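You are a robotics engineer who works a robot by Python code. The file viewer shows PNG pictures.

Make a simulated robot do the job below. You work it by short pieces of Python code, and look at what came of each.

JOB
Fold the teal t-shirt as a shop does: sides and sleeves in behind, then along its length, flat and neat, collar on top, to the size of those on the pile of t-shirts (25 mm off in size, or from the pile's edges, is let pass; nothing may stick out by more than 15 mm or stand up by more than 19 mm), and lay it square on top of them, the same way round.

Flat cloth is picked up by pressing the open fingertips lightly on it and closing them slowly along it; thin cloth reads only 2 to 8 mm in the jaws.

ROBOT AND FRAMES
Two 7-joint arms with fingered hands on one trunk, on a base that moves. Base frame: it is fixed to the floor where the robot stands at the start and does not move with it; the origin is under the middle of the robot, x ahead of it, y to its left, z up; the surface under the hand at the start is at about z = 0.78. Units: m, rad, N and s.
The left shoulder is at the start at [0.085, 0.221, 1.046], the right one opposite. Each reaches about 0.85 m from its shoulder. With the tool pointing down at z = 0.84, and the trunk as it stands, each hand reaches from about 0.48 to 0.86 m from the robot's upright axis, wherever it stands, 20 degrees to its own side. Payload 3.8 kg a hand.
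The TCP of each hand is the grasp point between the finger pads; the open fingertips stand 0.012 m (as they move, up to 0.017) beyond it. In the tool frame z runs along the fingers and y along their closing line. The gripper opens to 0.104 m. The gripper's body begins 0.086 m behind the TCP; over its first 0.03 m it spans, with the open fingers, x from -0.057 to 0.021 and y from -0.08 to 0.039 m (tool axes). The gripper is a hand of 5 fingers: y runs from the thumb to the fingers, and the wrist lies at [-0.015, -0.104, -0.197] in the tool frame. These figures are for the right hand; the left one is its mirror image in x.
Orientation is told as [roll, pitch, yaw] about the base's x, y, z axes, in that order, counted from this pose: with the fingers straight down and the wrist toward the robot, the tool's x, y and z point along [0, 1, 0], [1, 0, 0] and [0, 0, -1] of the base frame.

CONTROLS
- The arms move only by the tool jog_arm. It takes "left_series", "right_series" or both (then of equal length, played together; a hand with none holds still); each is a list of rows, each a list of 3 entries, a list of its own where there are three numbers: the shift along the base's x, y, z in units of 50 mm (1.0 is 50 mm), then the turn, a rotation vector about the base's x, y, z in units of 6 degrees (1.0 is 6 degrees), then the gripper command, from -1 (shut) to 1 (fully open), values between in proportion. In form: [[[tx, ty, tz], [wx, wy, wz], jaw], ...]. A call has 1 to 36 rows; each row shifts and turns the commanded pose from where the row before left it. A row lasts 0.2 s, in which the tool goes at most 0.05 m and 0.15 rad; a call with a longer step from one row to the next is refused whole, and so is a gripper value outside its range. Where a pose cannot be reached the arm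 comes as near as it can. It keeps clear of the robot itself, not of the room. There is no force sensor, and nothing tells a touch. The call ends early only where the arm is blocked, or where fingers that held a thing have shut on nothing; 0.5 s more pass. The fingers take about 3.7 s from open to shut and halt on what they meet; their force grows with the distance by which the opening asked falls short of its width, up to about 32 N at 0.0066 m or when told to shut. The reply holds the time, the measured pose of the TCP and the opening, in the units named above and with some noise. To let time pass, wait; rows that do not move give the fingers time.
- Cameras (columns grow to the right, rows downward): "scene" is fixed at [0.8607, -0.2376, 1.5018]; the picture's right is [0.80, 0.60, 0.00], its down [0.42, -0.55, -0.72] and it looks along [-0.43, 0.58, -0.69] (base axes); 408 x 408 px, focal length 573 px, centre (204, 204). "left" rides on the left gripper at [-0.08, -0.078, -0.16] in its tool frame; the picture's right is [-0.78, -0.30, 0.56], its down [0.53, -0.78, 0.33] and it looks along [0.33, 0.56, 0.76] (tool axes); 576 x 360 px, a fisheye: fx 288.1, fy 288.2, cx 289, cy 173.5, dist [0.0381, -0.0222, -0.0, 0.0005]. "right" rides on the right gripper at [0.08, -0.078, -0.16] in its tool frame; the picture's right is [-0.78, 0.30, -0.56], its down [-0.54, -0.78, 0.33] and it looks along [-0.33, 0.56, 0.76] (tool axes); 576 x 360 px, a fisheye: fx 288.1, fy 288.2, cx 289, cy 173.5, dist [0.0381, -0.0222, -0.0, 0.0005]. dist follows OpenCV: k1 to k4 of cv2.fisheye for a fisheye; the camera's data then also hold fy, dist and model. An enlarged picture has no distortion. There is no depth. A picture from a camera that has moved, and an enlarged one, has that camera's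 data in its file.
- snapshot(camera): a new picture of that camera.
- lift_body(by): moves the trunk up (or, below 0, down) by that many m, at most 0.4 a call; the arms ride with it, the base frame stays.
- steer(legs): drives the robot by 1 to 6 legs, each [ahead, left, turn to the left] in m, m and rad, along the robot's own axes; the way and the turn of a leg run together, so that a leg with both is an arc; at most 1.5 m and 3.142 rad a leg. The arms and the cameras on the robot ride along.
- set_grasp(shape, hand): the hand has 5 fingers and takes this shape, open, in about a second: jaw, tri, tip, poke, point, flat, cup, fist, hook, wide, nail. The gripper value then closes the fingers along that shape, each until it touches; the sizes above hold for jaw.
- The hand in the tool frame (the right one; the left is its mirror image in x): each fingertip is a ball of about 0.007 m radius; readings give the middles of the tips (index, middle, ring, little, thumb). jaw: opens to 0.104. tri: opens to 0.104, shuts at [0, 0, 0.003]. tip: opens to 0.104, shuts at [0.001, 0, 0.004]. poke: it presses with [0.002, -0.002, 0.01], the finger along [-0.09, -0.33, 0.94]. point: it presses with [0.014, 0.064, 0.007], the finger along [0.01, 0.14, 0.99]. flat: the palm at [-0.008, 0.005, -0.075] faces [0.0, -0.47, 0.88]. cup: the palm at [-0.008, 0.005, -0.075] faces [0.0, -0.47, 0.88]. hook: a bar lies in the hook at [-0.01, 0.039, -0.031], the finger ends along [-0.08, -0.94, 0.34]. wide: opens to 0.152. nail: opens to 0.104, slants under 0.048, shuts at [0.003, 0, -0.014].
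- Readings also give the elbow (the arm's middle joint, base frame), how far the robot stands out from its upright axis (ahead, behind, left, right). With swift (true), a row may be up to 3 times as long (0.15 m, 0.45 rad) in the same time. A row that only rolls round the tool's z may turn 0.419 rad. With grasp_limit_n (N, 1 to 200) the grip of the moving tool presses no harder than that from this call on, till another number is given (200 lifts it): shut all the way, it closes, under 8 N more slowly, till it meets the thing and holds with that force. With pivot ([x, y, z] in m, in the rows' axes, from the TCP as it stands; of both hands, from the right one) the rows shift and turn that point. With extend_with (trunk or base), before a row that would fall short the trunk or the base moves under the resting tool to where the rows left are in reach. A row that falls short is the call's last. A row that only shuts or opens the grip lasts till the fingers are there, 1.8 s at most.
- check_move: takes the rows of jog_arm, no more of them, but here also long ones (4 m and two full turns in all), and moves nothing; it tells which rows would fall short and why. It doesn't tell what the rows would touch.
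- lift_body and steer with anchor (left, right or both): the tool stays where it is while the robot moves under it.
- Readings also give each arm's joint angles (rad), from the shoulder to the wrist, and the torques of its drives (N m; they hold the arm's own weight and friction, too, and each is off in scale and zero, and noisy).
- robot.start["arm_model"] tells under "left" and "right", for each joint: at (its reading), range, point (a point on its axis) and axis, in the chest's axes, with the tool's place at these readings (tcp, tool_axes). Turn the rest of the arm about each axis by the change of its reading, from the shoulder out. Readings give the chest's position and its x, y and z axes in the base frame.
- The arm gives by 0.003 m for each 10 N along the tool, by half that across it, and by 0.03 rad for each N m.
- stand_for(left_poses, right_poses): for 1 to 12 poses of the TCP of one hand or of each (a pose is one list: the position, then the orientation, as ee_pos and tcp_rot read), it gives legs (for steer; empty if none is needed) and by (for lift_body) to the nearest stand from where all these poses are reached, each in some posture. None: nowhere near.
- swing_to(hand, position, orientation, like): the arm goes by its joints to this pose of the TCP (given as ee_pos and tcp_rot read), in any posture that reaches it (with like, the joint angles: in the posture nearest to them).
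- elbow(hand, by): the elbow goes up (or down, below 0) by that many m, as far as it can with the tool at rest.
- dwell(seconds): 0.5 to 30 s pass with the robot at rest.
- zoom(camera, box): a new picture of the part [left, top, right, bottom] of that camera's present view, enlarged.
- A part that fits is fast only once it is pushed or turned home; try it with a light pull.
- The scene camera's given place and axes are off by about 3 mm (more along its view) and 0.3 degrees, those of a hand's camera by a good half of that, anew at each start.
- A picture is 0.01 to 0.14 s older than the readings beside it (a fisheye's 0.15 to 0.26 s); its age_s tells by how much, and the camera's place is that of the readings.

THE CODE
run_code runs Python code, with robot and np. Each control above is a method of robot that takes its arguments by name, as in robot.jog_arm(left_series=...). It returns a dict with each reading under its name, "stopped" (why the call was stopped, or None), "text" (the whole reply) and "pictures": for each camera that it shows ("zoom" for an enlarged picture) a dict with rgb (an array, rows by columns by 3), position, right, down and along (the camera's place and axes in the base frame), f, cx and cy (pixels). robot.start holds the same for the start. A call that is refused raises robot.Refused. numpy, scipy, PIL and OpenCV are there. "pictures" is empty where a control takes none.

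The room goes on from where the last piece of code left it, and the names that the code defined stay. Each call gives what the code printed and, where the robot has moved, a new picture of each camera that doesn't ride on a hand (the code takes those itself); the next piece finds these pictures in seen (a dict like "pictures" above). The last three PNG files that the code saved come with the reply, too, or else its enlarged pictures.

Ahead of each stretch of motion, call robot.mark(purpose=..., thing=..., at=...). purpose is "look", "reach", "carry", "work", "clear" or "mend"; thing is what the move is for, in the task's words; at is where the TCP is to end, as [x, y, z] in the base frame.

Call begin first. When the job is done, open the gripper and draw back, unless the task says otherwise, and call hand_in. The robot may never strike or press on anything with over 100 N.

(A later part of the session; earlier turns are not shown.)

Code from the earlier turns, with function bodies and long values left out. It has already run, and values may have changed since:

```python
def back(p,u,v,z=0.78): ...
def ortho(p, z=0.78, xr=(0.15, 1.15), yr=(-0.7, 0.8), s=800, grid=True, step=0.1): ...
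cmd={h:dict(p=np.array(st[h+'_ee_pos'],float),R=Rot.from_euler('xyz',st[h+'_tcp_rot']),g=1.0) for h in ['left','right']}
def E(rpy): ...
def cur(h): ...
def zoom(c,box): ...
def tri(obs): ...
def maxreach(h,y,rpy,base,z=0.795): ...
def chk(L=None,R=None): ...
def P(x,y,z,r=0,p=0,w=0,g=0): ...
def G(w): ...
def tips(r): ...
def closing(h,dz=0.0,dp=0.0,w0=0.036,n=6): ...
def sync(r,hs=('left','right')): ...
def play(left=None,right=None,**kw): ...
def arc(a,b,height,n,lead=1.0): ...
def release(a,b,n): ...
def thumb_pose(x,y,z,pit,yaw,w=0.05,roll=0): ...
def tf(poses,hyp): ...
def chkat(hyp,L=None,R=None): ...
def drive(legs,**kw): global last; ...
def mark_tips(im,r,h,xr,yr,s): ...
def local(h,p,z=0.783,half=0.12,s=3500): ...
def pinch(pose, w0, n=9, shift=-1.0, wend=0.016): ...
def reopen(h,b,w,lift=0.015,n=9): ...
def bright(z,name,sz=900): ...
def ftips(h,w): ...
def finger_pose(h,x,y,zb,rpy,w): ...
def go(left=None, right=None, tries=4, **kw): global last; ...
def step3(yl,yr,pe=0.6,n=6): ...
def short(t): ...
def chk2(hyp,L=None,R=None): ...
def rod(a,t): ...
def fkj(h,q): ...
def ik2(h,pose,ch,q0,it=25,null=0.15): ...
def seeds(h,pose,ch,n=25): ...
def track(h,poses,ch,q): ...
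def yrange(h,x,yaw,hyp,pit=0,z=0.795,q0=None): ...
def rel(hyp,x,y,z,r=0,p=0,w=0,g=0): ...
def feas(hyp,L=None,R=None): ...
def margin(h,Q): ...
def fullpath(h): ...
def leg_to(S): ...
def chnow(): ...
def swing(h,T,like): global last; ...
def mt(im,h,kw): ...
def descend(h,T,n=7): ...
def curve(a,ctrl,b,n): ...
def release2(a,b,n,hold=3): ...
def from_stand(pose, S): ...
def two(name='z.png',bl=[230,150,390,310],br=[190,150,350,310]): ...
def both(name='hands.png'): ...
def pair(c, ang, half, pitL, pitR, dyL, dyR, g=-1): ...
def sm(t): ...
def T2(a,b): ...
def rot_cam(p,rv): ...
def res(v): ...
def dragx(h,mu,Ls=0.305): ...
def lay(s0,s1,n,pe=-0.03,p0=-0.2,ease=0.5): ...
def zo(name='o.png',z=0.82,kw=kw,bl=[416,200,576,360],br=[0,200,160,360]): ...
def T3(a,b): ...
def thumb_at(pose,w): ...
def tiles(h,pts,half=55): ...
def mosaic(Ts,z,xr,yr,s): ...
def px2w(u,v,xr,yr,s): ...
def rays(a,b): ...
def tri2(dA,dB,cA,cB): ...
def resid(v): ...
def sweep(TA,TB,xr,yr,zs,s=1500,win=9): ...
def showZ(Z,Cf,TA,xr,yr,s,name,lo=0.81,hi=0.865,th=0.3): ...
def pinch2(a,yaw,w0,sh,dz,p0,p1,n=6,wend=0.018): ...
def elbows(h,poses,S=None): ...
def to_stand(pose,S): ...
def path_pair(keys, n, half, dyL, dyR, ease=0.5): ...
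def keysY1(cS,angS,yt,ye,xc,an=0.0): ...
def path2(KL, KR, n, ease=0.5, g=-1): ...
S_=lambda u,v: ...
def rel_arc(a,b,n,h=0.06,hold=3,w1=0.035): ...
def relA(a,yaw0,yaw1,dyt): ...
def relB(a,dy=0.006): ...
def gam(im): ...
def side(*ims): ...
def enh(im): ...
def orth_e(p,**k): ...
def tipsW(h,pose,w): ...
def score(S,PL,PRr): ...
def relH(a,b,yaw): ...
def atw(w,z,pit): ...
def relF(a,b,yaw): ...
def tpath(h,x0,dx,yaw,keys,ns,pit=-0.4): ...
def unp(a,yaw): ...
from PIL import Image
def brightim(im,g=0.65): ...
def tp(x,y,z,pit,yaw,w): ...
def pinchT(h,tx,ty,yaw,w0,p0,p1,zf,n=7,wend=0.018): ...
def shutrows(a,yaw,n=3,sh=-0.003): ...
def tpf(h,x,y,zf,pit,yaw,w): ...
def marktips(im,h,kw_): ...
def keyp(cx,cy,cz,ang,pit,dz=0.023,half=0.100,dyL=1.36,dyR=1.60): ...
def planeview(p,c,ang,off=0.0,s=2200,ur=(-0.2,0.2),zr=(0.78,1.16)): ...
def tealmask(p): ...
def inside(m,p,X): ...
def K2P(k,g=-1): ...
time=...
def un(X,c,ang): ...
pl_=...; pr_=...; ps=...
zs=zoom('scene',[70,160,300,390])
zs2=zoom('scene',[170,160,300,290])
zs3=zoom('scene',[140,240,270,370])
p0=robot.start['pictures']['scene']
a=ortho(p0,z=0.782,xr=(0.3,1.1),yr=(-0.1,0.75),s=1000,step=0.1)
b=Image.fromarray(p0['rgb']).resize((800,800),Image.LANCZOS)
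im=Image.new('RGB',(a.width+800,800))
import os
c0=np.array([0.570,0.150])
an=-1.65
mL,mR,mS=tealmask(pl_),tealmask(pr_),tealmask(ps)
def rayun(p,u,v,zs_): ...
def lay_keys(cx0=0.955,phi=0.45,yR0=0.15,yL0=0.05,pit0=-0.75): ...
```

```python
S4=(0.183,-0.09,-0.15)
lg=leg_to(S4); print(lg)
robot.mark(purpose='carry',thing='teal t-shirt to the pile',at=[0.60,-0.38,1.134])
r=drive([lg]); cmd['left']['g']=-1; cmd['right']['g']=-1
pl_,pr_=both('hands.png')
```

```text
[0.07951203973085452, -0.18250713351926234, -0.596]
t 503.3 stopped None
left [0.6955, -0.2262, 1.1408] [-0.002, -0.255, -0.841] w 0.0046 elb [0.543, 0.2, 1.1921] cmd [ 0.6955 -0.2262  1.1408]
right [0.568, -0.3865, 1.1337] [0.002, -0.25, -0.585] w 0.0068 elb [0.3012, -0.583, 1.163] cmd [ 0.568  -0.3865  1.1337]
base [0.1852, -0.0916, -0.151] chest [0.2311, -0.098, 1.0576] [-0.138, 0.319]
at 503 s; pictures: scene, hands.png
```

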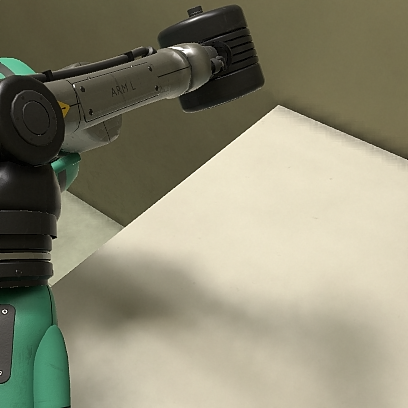

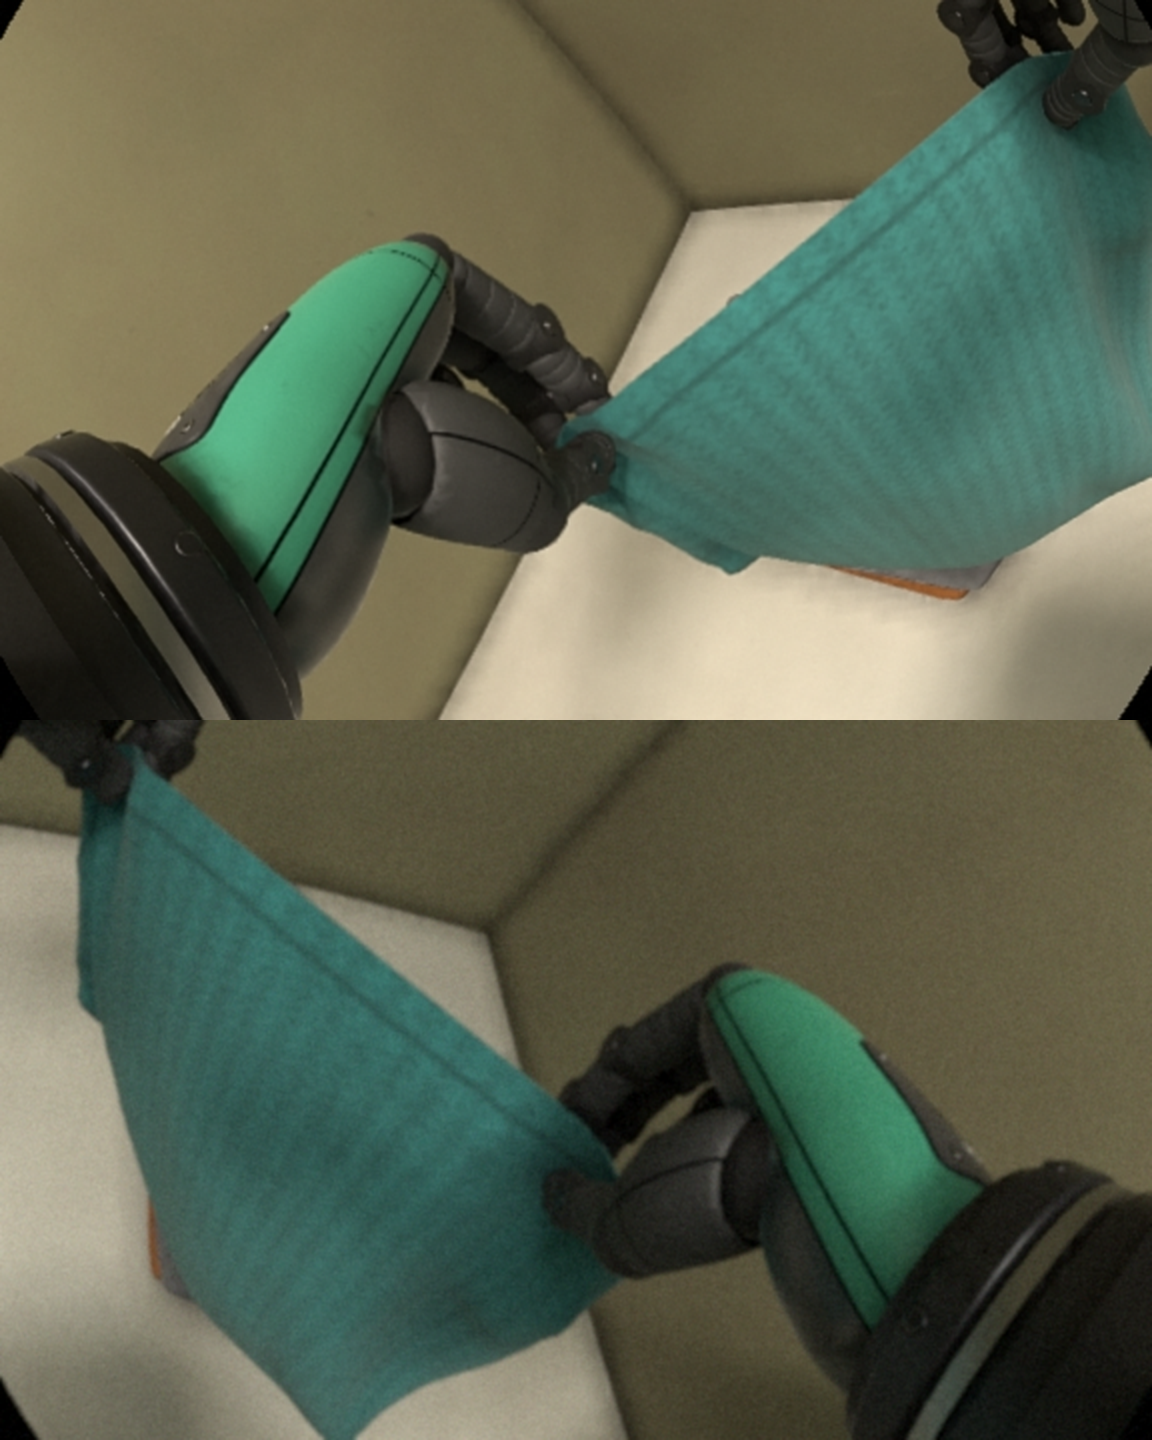

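```python
A=-np.pi/2
def kk(cx,cy,cz,ph,pl,pr,yl,yr,dz=0.0,half=0.102):
    a,b=keyp(cx,cy,cz,A+ph,pl,dz=dz,half=half); a[4]=yl; b[4]=yr; b[3]=pr; return a,b
def nowkey(h):
    e=cmd[h]['R'].as_euler('xyz'); return [*cmd[h]['p'],e[1],e[2]]
Ks=[(nowkey('left'),nowkey('right')),kk(0.78,-0.35,1.14,-0.12,-0.3,-0.45,-0.36,-0.08,dz=0.003),kk(0.955,-0.372,1.125,0.45,-0.38,-0.72,0.10,0.2)]
L,R=path2([k[0] for k in Ks],[k[1] for k in Ks],20,ease=0.8)
c=chk(L,R); print(c); print([e[0] for e in elbows('right',R[::3])])
if 'every row' in c:
    robot.mark(purpose='carry',thing='teal t-shirt onto the pile',at=[float(v) for v in R[-1][0]])
    go(L,R); time.sleep(1.0)
    pl_,pr_=both('hands.png')
```

```text
left hand would fall short: row 19 (row 19: joint 2 at its end (1 is at the shoulder); short by 0.005 m and 0.017 rad; no clear posture reaches the last pose from here; it does with the base 0.1 m ahead and 0.0 to the left; it does with the tool turned by [0.052, -0.524, 0.0] rad about the base axes; with extend_with the robot looks for a place from which the rows are in reach)
[[0.3, -0.59, 1.16], [0.3, -0.59, 1.14], [0.3, -0.6, 1.13], [0.33, -0.59, 1.12], [0.38, -0.56, 1.12], [0.44, -0.52, 1.11], [0.48, -0.47, 1.11]]
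at 505 s; pictures: scene
```

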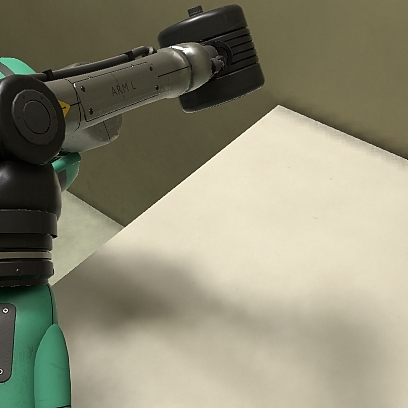

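```python
for pl0,yl0 in [(-0.38,-0.05),(-0.5,0.0),(-0.6,0.05)]:
    Ks=[(nowkey('left'),nowkey('right')),kk(0.78,-0.35,1.14,-0.12,-0.3,-0.45,-0.40,-0.08,dz=0.003),kk(0.955,-0.372,1.125,0.45,pl0,-0.72,yl0,0.2)]
    L,R=path2([k[0] for k in Ks],[k[1] for k in Ks],20,ease=0.8)
    lo=kk(0.955,-0.372,1.065,0.45,pl0,-0.72,yl0,0.2)
    c=chk(L+[K2P(lo[0])],R+[K2P(lo[1])]); print(pl0,yl0,c)
    if 'every row' in c: break
if 'every row' in c:
    robot.mark(purpose='carry',thing='teal t-shirt onto the pile',at=[float(v) for v in R[-1][0]])
    go(L,R); time.sleep(1.0)
    pl_,pr_=both('hands.png')
```

```text
-0.38 -0.05 every row is in reach
t 509.9 stopped None
left [0.9111, -0.2795, 1.1253] [0.0, -0.377, -0.052] w 0.0046 elb [0.5288, -0.0271, 1.1661] cmd [ 0.9106 -0.2802  1.125 ]
right [0.9994, -0.4634, 1.1252] [-0.003, -0.714, 0.201] w 0.0064 elb [0.49, -0.455, 1.1071] cmd [ 0.9994 -0.4638  1.125 ]
base [0.1851, -0.0913, -0.149] chest [0.231, -0.097, 1.0581] [-0.138, 0.319]
at 511 s; pictures: scene, hands.png
```

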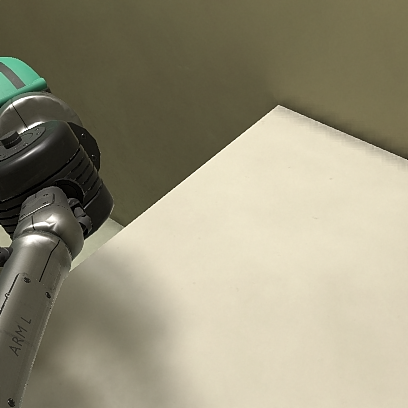

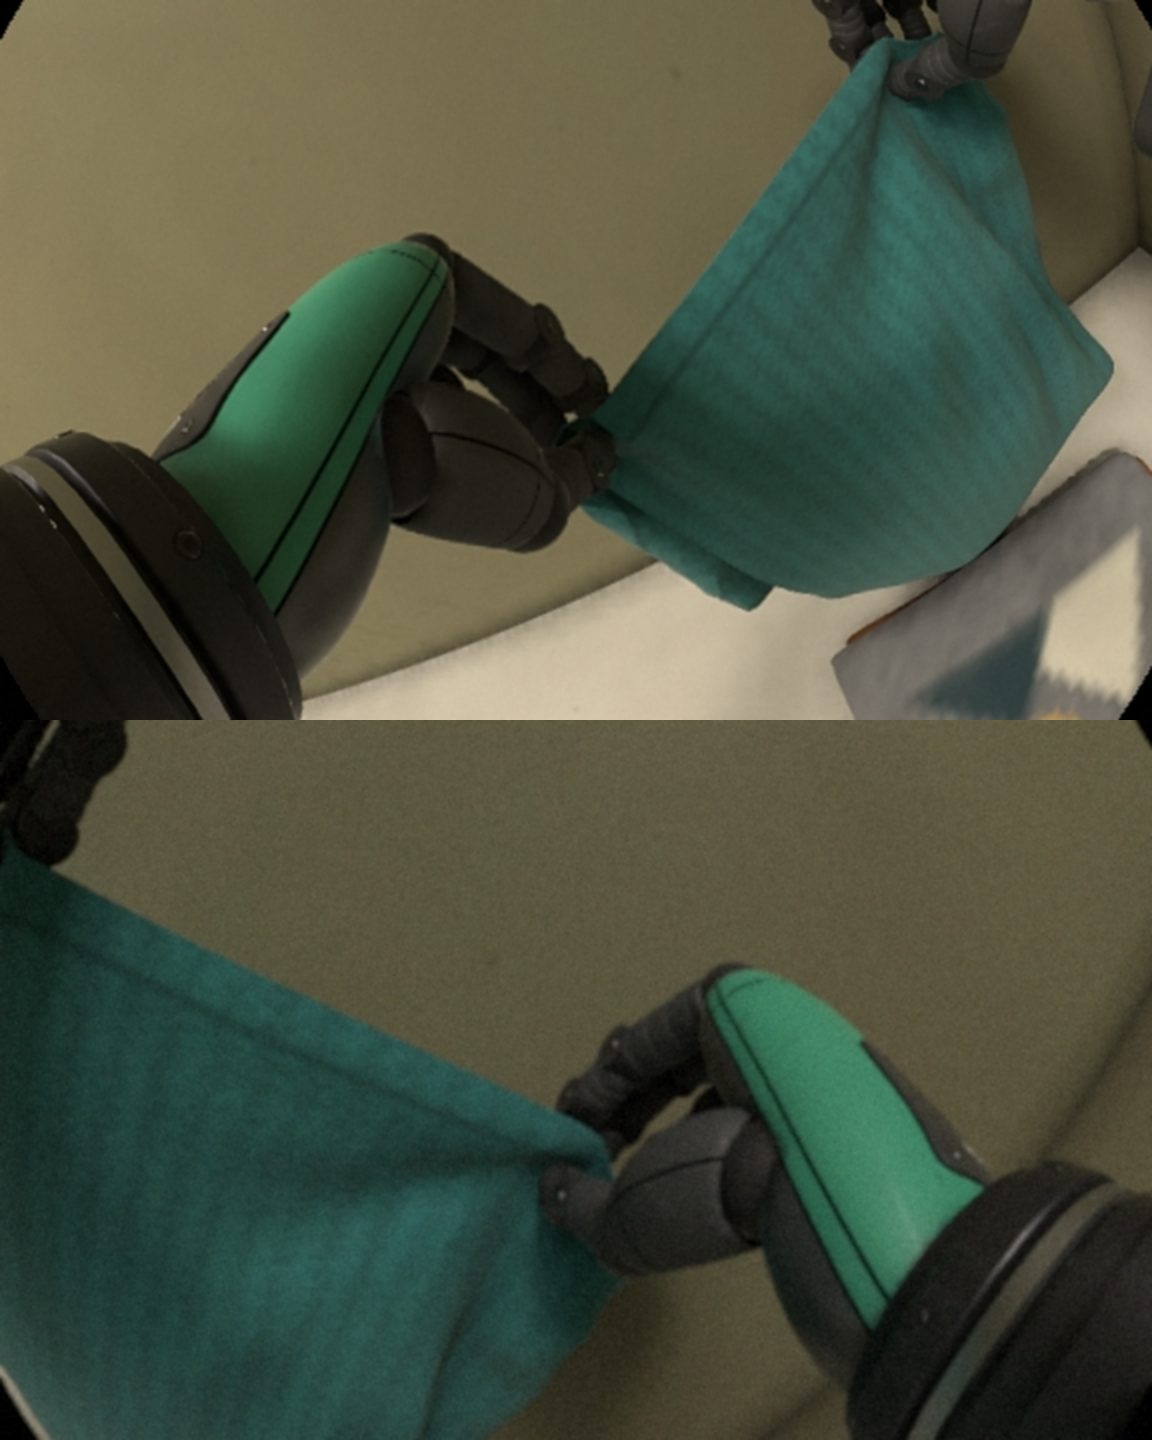

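```python
for z in [0.84,0.86,0.88]:
    print(z,[np.round(back(pl_,u/2,v/2,z)[:2],3).tolist() for u,v in [(775,587),(835,597),(890,590),(945,572),(1000,535),(1040,470),(1080,415),(1113,368)]])
print('pile',[np.round(back(pl_,u/2,v/2,0.812)[:2],3).tolist() for u,v in [(833,660),(945,578),(1020,520),(1115,452),(1138,460)]])
kwP=dict(xr=(0.72,1.10),yr=(-0.66,-0.14),s=2200,step=0.05)
zL=zoom('left',[370,140,576,360])
a=ortho(zL,z=0.857,**kwP); b=ortho(zL,z=0.812,**kwP)
im=Image.new('RGB',(a.width,a.height*2)); im.paste(a,(0,0)); im.paste(b,(0,a.height)); brightim(im).save('o.png')
```

```text
0.84 [[0.98, -0.248], [0.948, -0.287], [0.931, -0.325], [0.921, -0.364], [0.921, -0.41], [0.943, -0.46], [0.957, -0.51], [0.968, -0.557]]
0.86 [[0.97, -0.253], [0.94, -0.291], [0.924, -0.326], [0.914, -0.364], [0.914, -0.407], [0.935, -0.454], [0.948, -0.502], [0.959, -0.547]]
0.88 [[0.96, -0.259], [0.931, -0.294], [0.916, -0.328], [0.907, -0.363], [0.907, -0.404], [0.926, -0.449], [0.939, -0.495], [0.949, -0.537]]
pile [[0.914, -0.263], [0.927, -0.363], [0.932, -0.432], [0.926, -0.523], [0.908, -0.533]]
at 511 s; pictures: o.png
```

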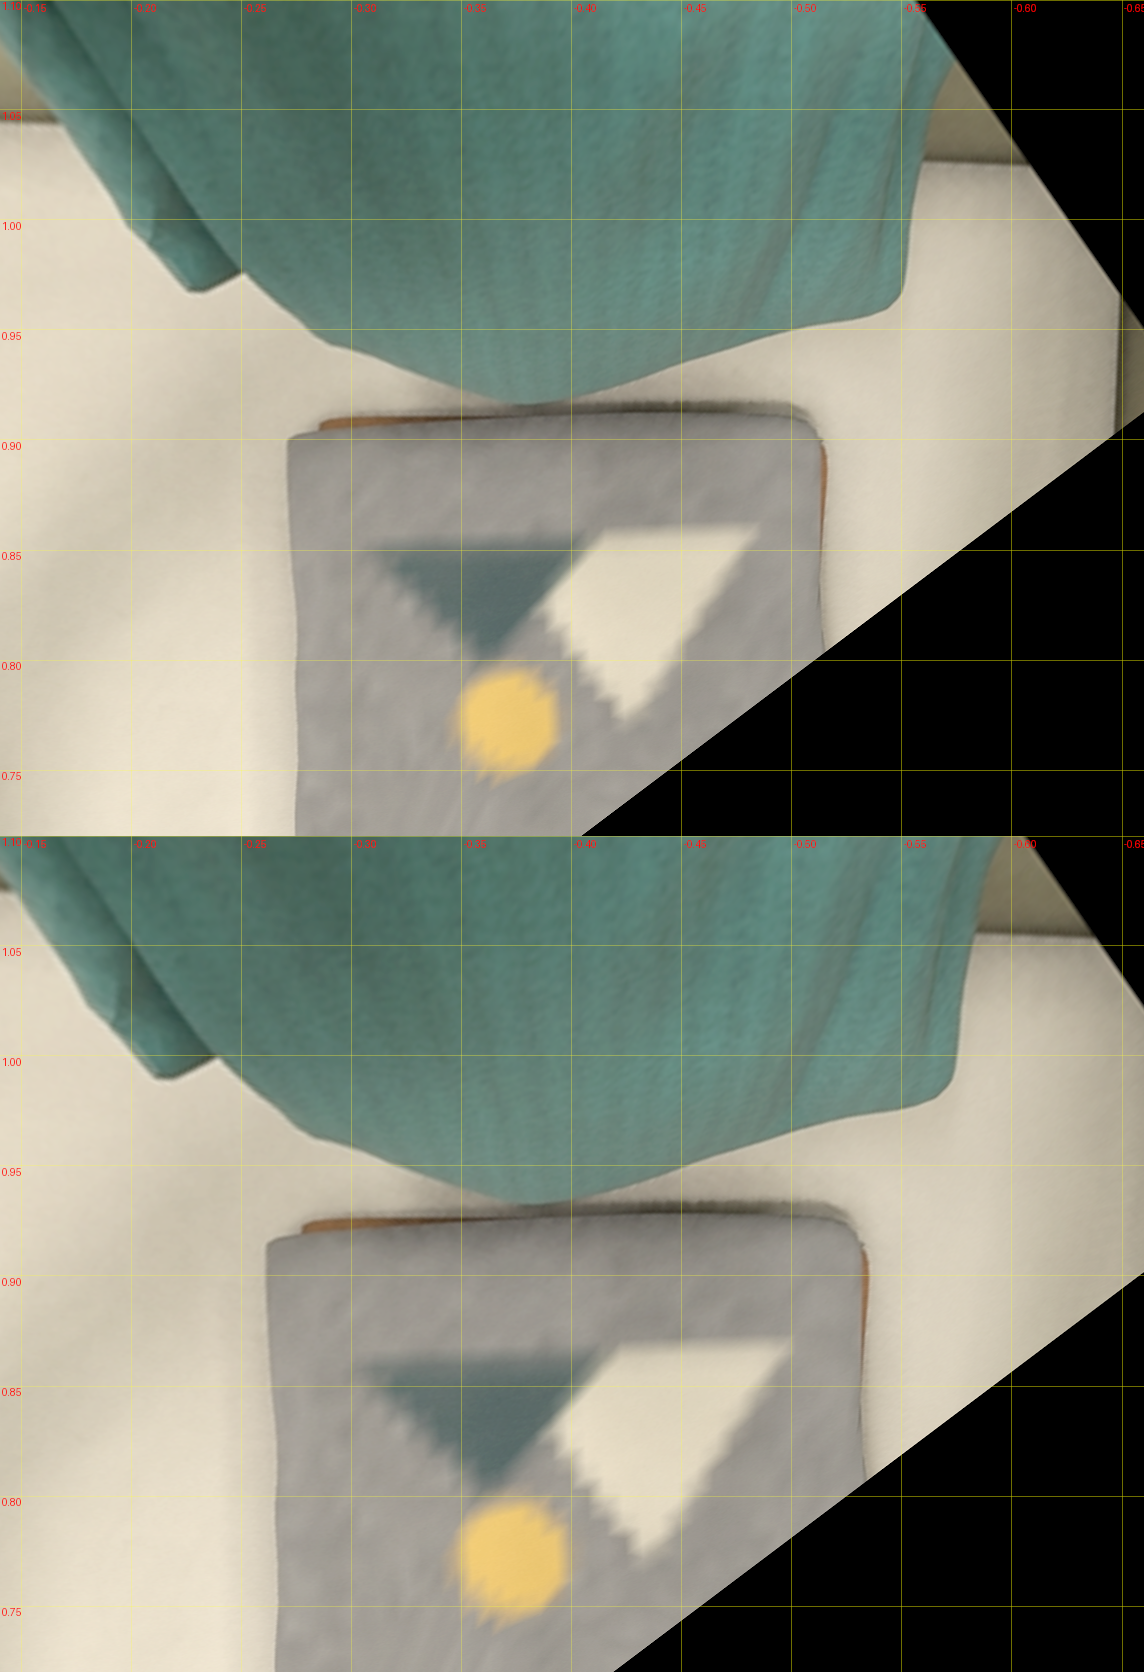

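```python
cmd['left']['g']=-1; cmd['right']['g']=-1
Ks=[(nowkey('left'),nowkey('right')),
    kk(0.948,-0.358,1.088,0.44,-0.38,-0.72,-0.05,0.2),
    kk(0.890,-0.366,1.070,0.30,-0.38,-0.62,-0.10,0.15),
    kk(0.820,-0.378,1.045,0.14,-0.38,-0.50,-0.15,0.10),
    kk(0.750,-0.386,0.995,0.04,-0.38,-0.42,-0.18,0.06),
    kk(0.700,-0.388,0.930,0.01,-0.38,-0.38,-0.19,0.05)]
L,R=path2([k[0] for k in Ks],[k[1] for k in Ks],24,ease=0.6)
c=chk(L,R); print(c); print([e[0] for e in elbows('right',R[::3]+[R[-1]])])
if 'every row' in c:
    robot.mark(purpose='carry',thing='teal t-shirt onto the pile',at=[float(v) for v in R[-1][0]])
    go(L,R)
    pl_,pr_=both('hands.png')
```

```text
every row is in reach
[[0.49, -0.46, 1.1], [0.47, -0.49, 1.08], [0.43, -0.54, 1.09], [0.38, -0.58, 1.09], [0.33, -0.6, 1.09], [0.28, -0.61, 1.07], [0.25, -0.61, 1.06], [0.23, -0.61, 1.05], [0.22, -0.61, 1.05]]
t 516.6 stopped None
left [0.699, -0.2856, 0.9305] [-0.002, -0.382, -0.19] w 0.0046 elb [0.582, 0.083, 1.1272] cmd [ 0.699 -0.286  0.93 ]
right [0.701, -0.4889, 0.9298] [0.002, -0.377, 0.051] w 0.0064 elb [0.2201, -0.6138, 1.0489] cmd [ 0.701 -0.49   0.93 ]
base [0.1852, -0.0913, -0.149] chest [0.2313, -0.0971, 1.0573] [-0.138, 0.319]
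at 517 s; pictures: scene, hands.png
```

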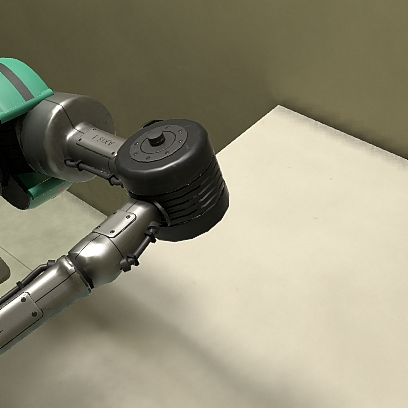

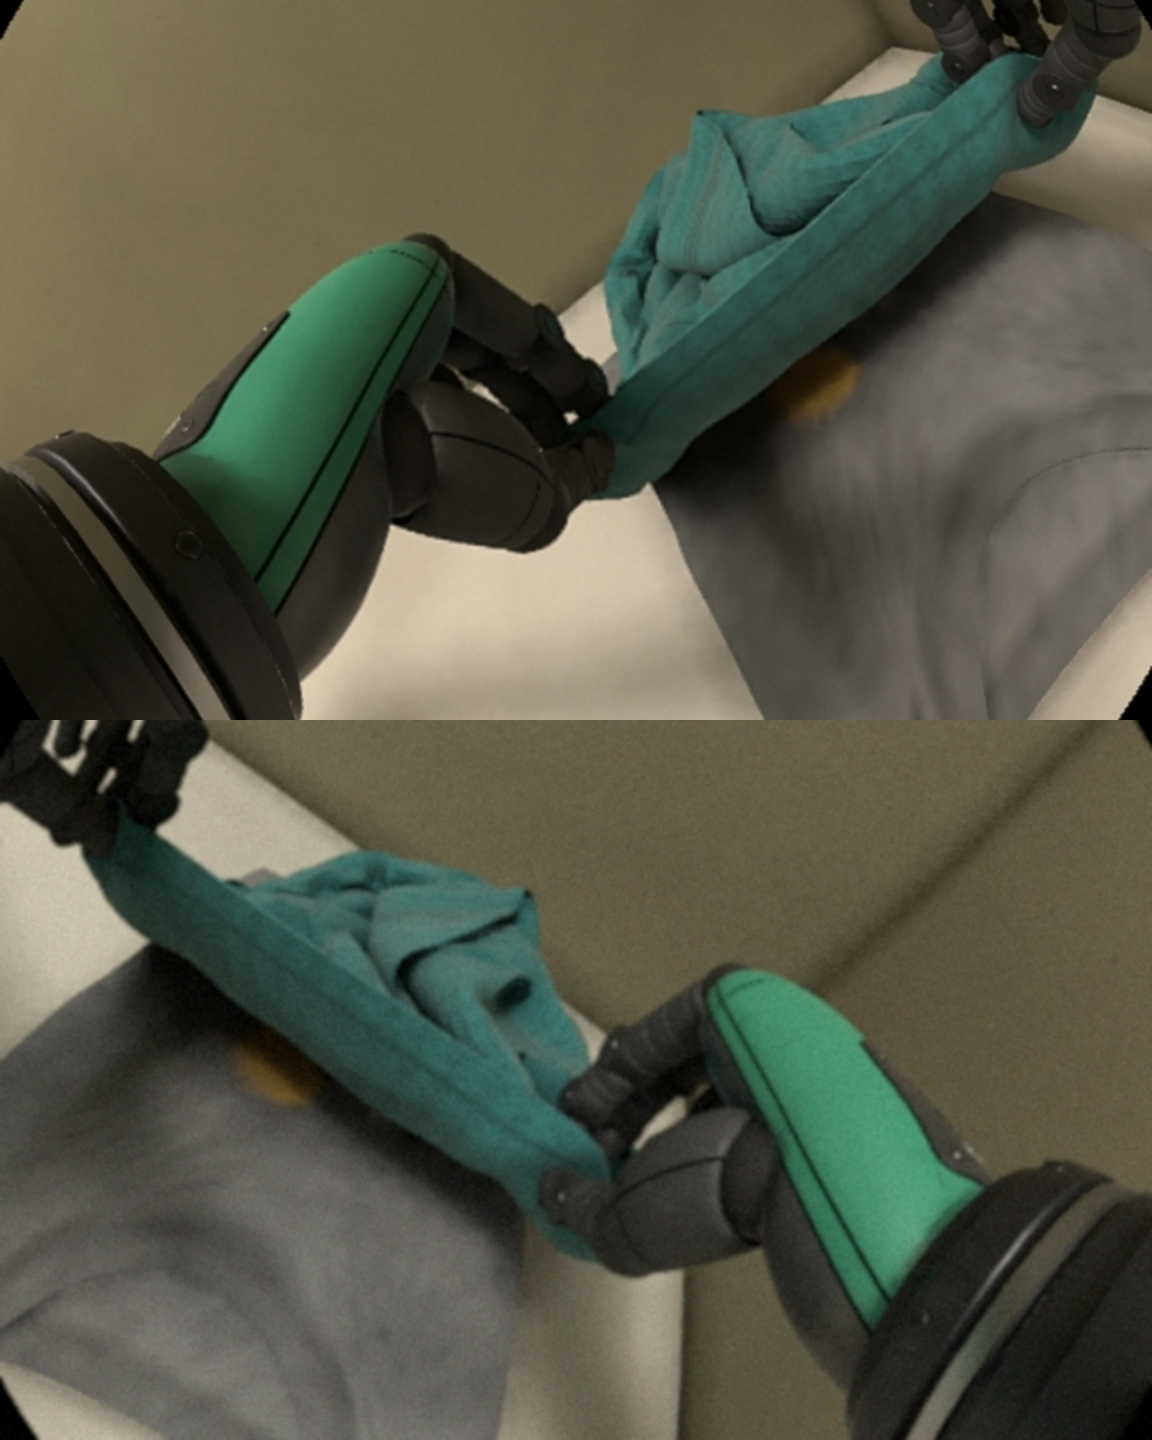

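```python
zL=zoom('left',[280,20,490,230]); zR=zoom('right',[90,30,310,250])
im=Image.new('RGB',(1600,800))
for i,z in enumerate([zL,zR]): im.paste(brightim(Image.fromarray(z['rgb']).resize((800,800),Image.LANCZOS),0.6),(800*i,0))
im.save('z.png')
kwP=dict(xr=(0.72,1.12),yr=(-0.66,-0.16),s=1700,step=0.05)
a=ortho(zL,z=0.825,**kwP); b=ortho(zR,z=0.825,**kwP)
im=Image.new('RGB',(a.width*2,a.height)); im.paste(a,(0,0)); im.paste(b,(a.width,0)); brightim(im).save('o.png')
```

```text
at 517 s; pictures: z.png, o.png
```

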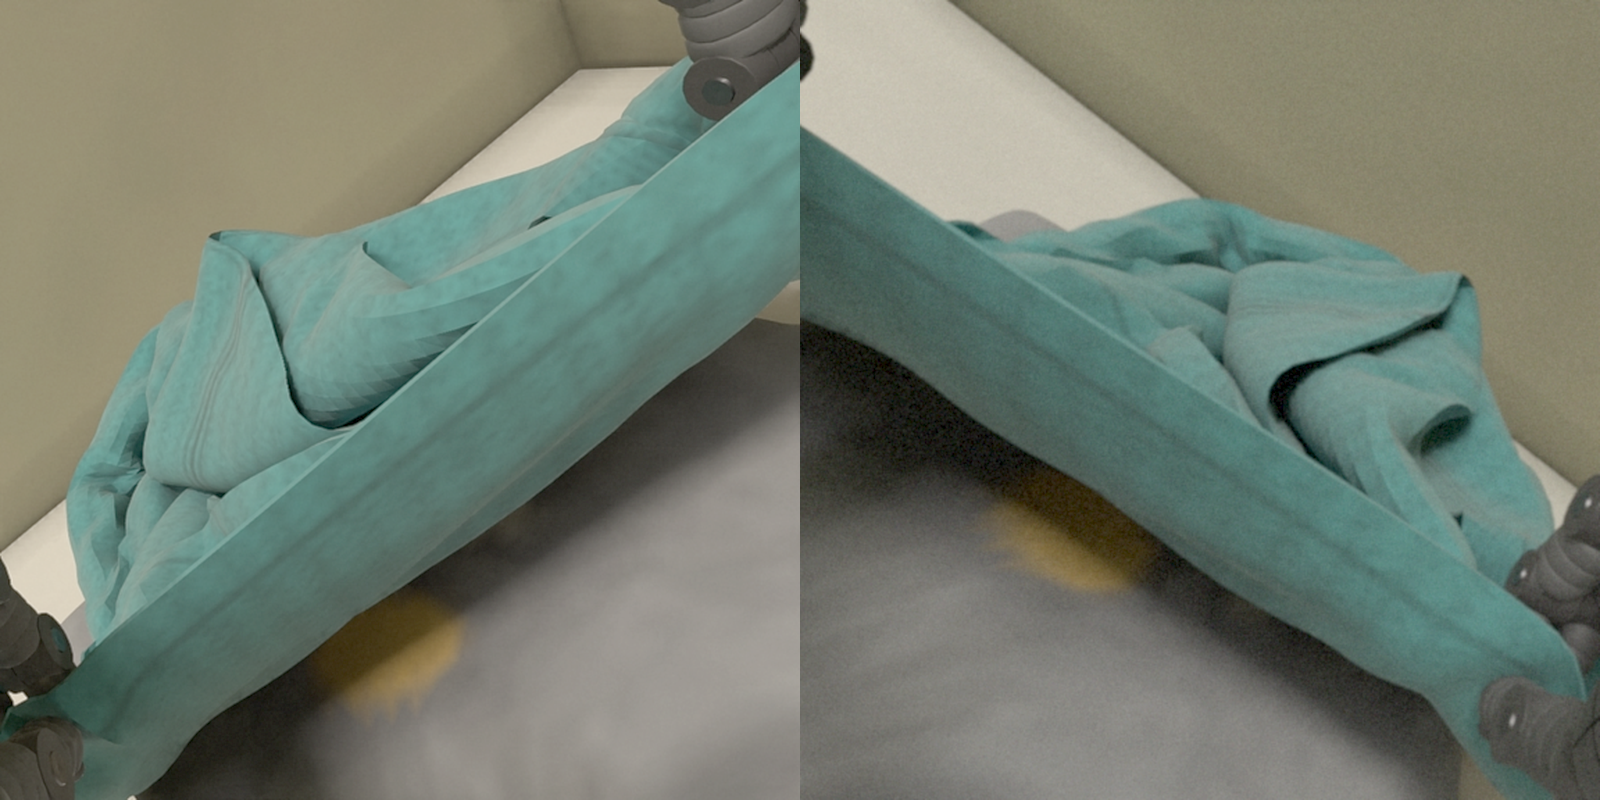

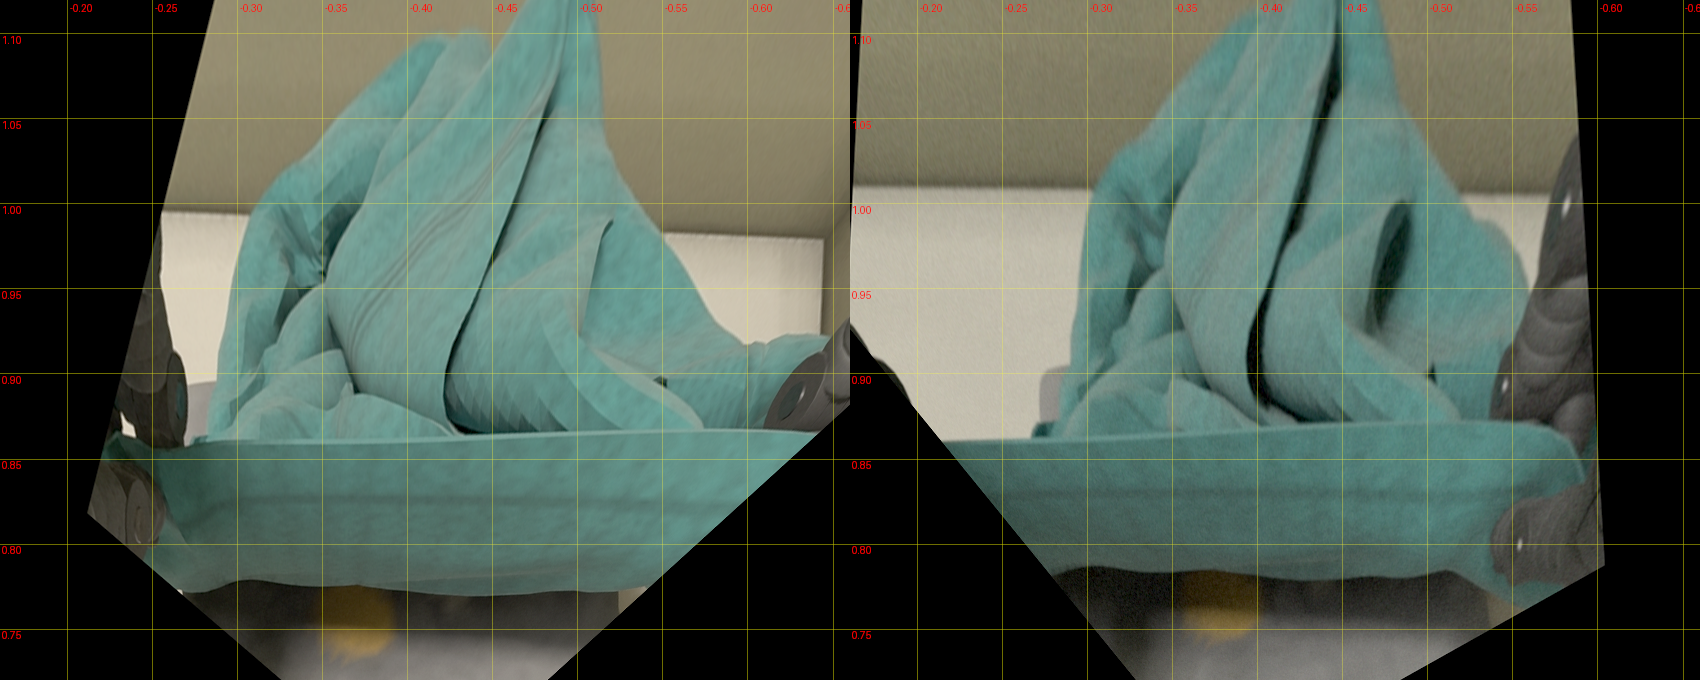

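```python
cmd['left']['g']=-1; cmd['right']['g']=-1
Ks=[(nowkey('left'),nowkey('right')),
    kk(0.672,-0.387,0.880,0.0,-0.42,-0.42,-0.19,0.05),
    kk(0.654,-0.386,0.846,0.0,-0.45,-0.45,-0.19,0.05,dz=-0.006)]
L,R=path2([k[0] for k in Ks],[k[1] for k in Ks],8,ease=0.6)
c=chk(L,R); print(c); print([e[0] for e in elbows('right',R[::3]+[R[-1]])])
if 'every row' in c:
    go(L,R)
    pl_,pr_=both('hands.png')
    kwP=dict(xr=(0.55,1.05),yr=(-0.64,-0.16),s=1700,step=0.05)
    zL=zoom('left',[270,0,576,306]); zR=zoom('right',[0,20,320,340])
    a=ortho(zL,z=0.825,**kwP); b=ortho(zR,z=0.825,**kwP)
    im=Image.new('RGB',(a.width*2,a.height)); im.paste(a,(0,0)); im.paste(b,(a.width,0)); brightim(im).save('o.png')
```

```text
every row is in reach
[[0.21, -0.61, 1.05], [0.19, -0.61, 1.04], [0.17, -0.61, 1.04], [0.16, -0.61, 1.04]]
t 519.1 stopped None
left [0.6534, -0.2829, 0.8437] [-0.002, -0.447, -0.19] w 0.0046 elb [0.5848, 0.0561, 1.0931] cmd [ 0.654 -0.284  0.843]
right [0.6536, -0.4869, 0.8499] [-0.003, -0.445, 0.054] w 0.0064 elb [0.164, -0.6059, 1.0382] cmd [ 0.654 -0.488  0.849]
base [0.1852, -0.0913, -0.149] chest [0.2311, -0.0969, 1.0576] [-0.138, 0.319]
at 519 s; pictures: scene, hands.png, o.png
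```

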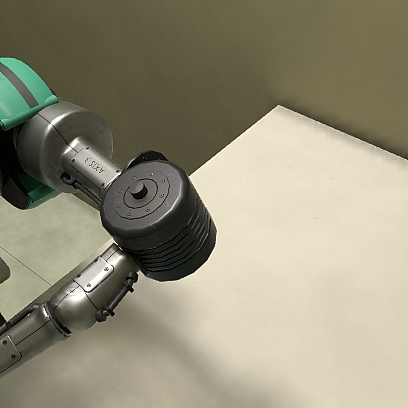

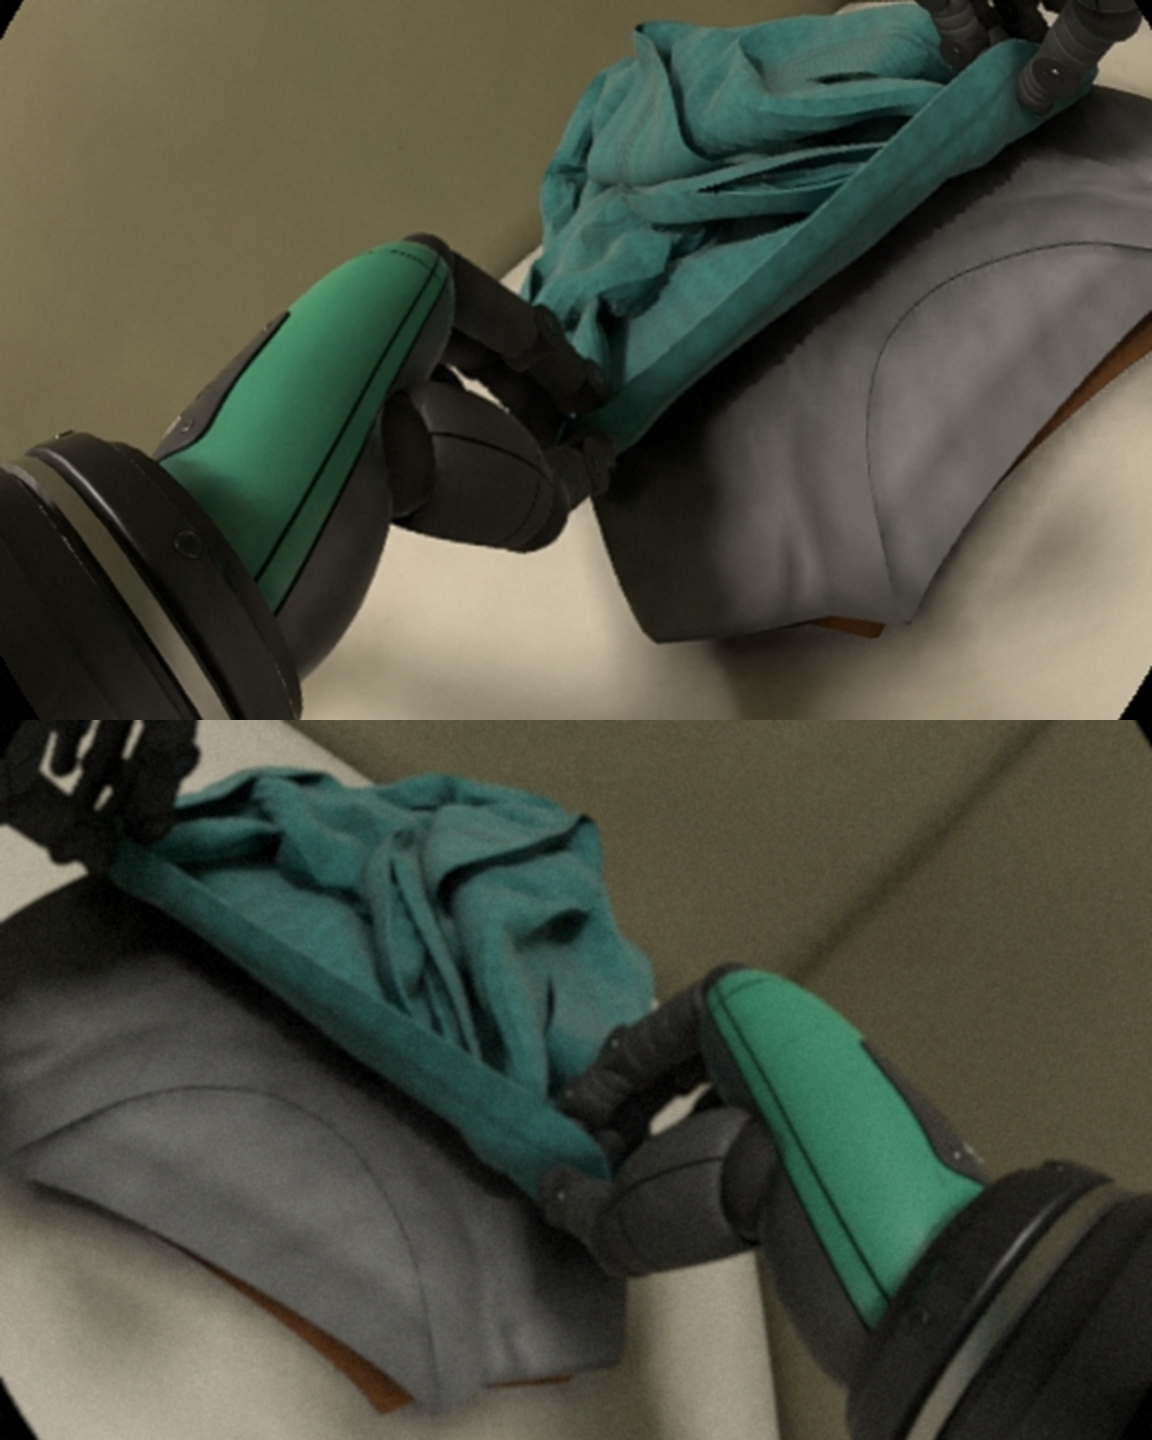

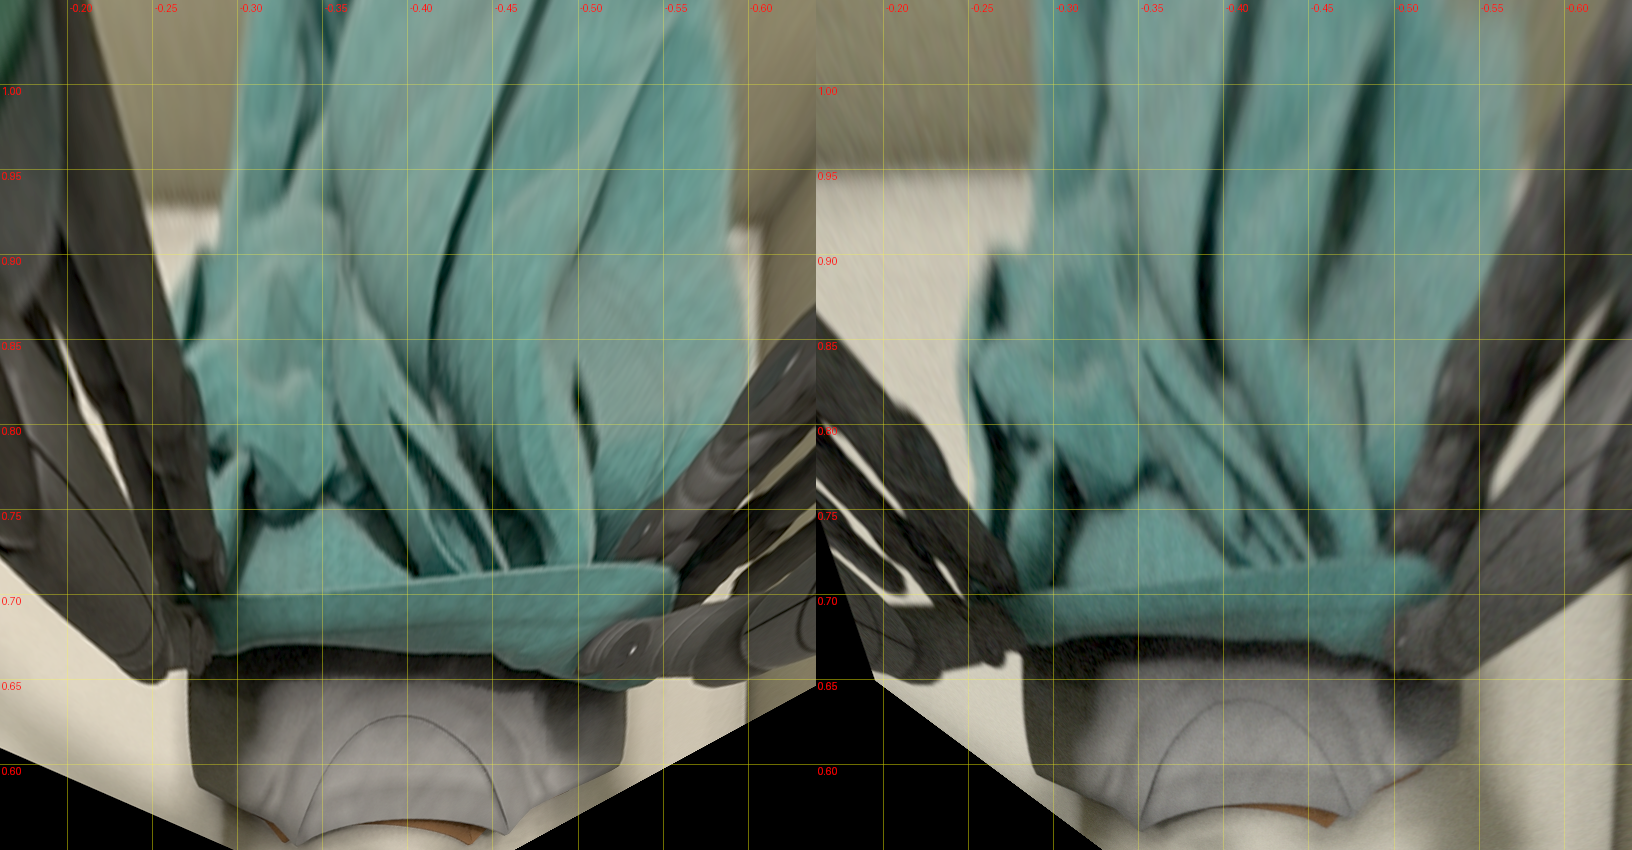

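```python
cmd['right']['g']=-1
a=cur('left'); yl=-0.19; d=np.array([np.cos(yl),np.sin(yl),0])
L=[(a[0]+[0,0,-0.004],a[1],G(0.016)),(a[0]-d*0.004+[0,0,-0.005],a[1],G(0.024)),(a[0]-d*0.012+[0,0,-0.003],a[1],G(0.032)),(a[0]-d*0.026+[0,0,0.010],a[1],G(0.04)),(a[0]-d*0.036+[0,0.002,0.035],a[1],G(0.045))]
b=(np.array([0.76,-0.225,1.01]),E([0,0.0,-0.25]),G(0.045))
L+=curve(L[-1],L[-1][0]+[-0.02,0.02,0.12],b,9)
c=chk(L,None); print(c)
if 'every row' in c:
    robot.mark(purpose='mend',thing='teal t-shirt, near flap',at=[float(v) for v in b[0]])
    go(L,None)
    pl_,pr_=both('hands.png')
    zL=zoom('left',[290,74,576,360]); brightim(Image.fromarray(zL['rgb']).resize((1150,1150),Image.LANCZOS),0.6).save('z.png')
    brightim(ortho(zL,z=0.83,xr=(0.58,1.02),yr=(-0.62,-0.18),s=2500,step=0.05)).save('o.png')
```

```text
every row is in reach
t 522.6 stopped None
left [0.7601, -0.2238, 1.0102] [0.0, 0.002, -0.25] w 0.0442 elb [0.582, 0.127, 1.1332] cmd [ 0.76  -0.225  1.01 ]
right [0.6535, -0.4869, 0.8501] [-0.003, -0.445, 0.054] w 0.0064 elb [0.1641, -0.606, 1.0371] cmd [ 0.654 -0.488  0.849]
base [0.1851, -0.0913, -0.149] chest [0.2311, -0.0969, 1.0573] [-0.138, 0.319]
at 523 s; pictures: scene, hands.png, z.png, o.png
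```

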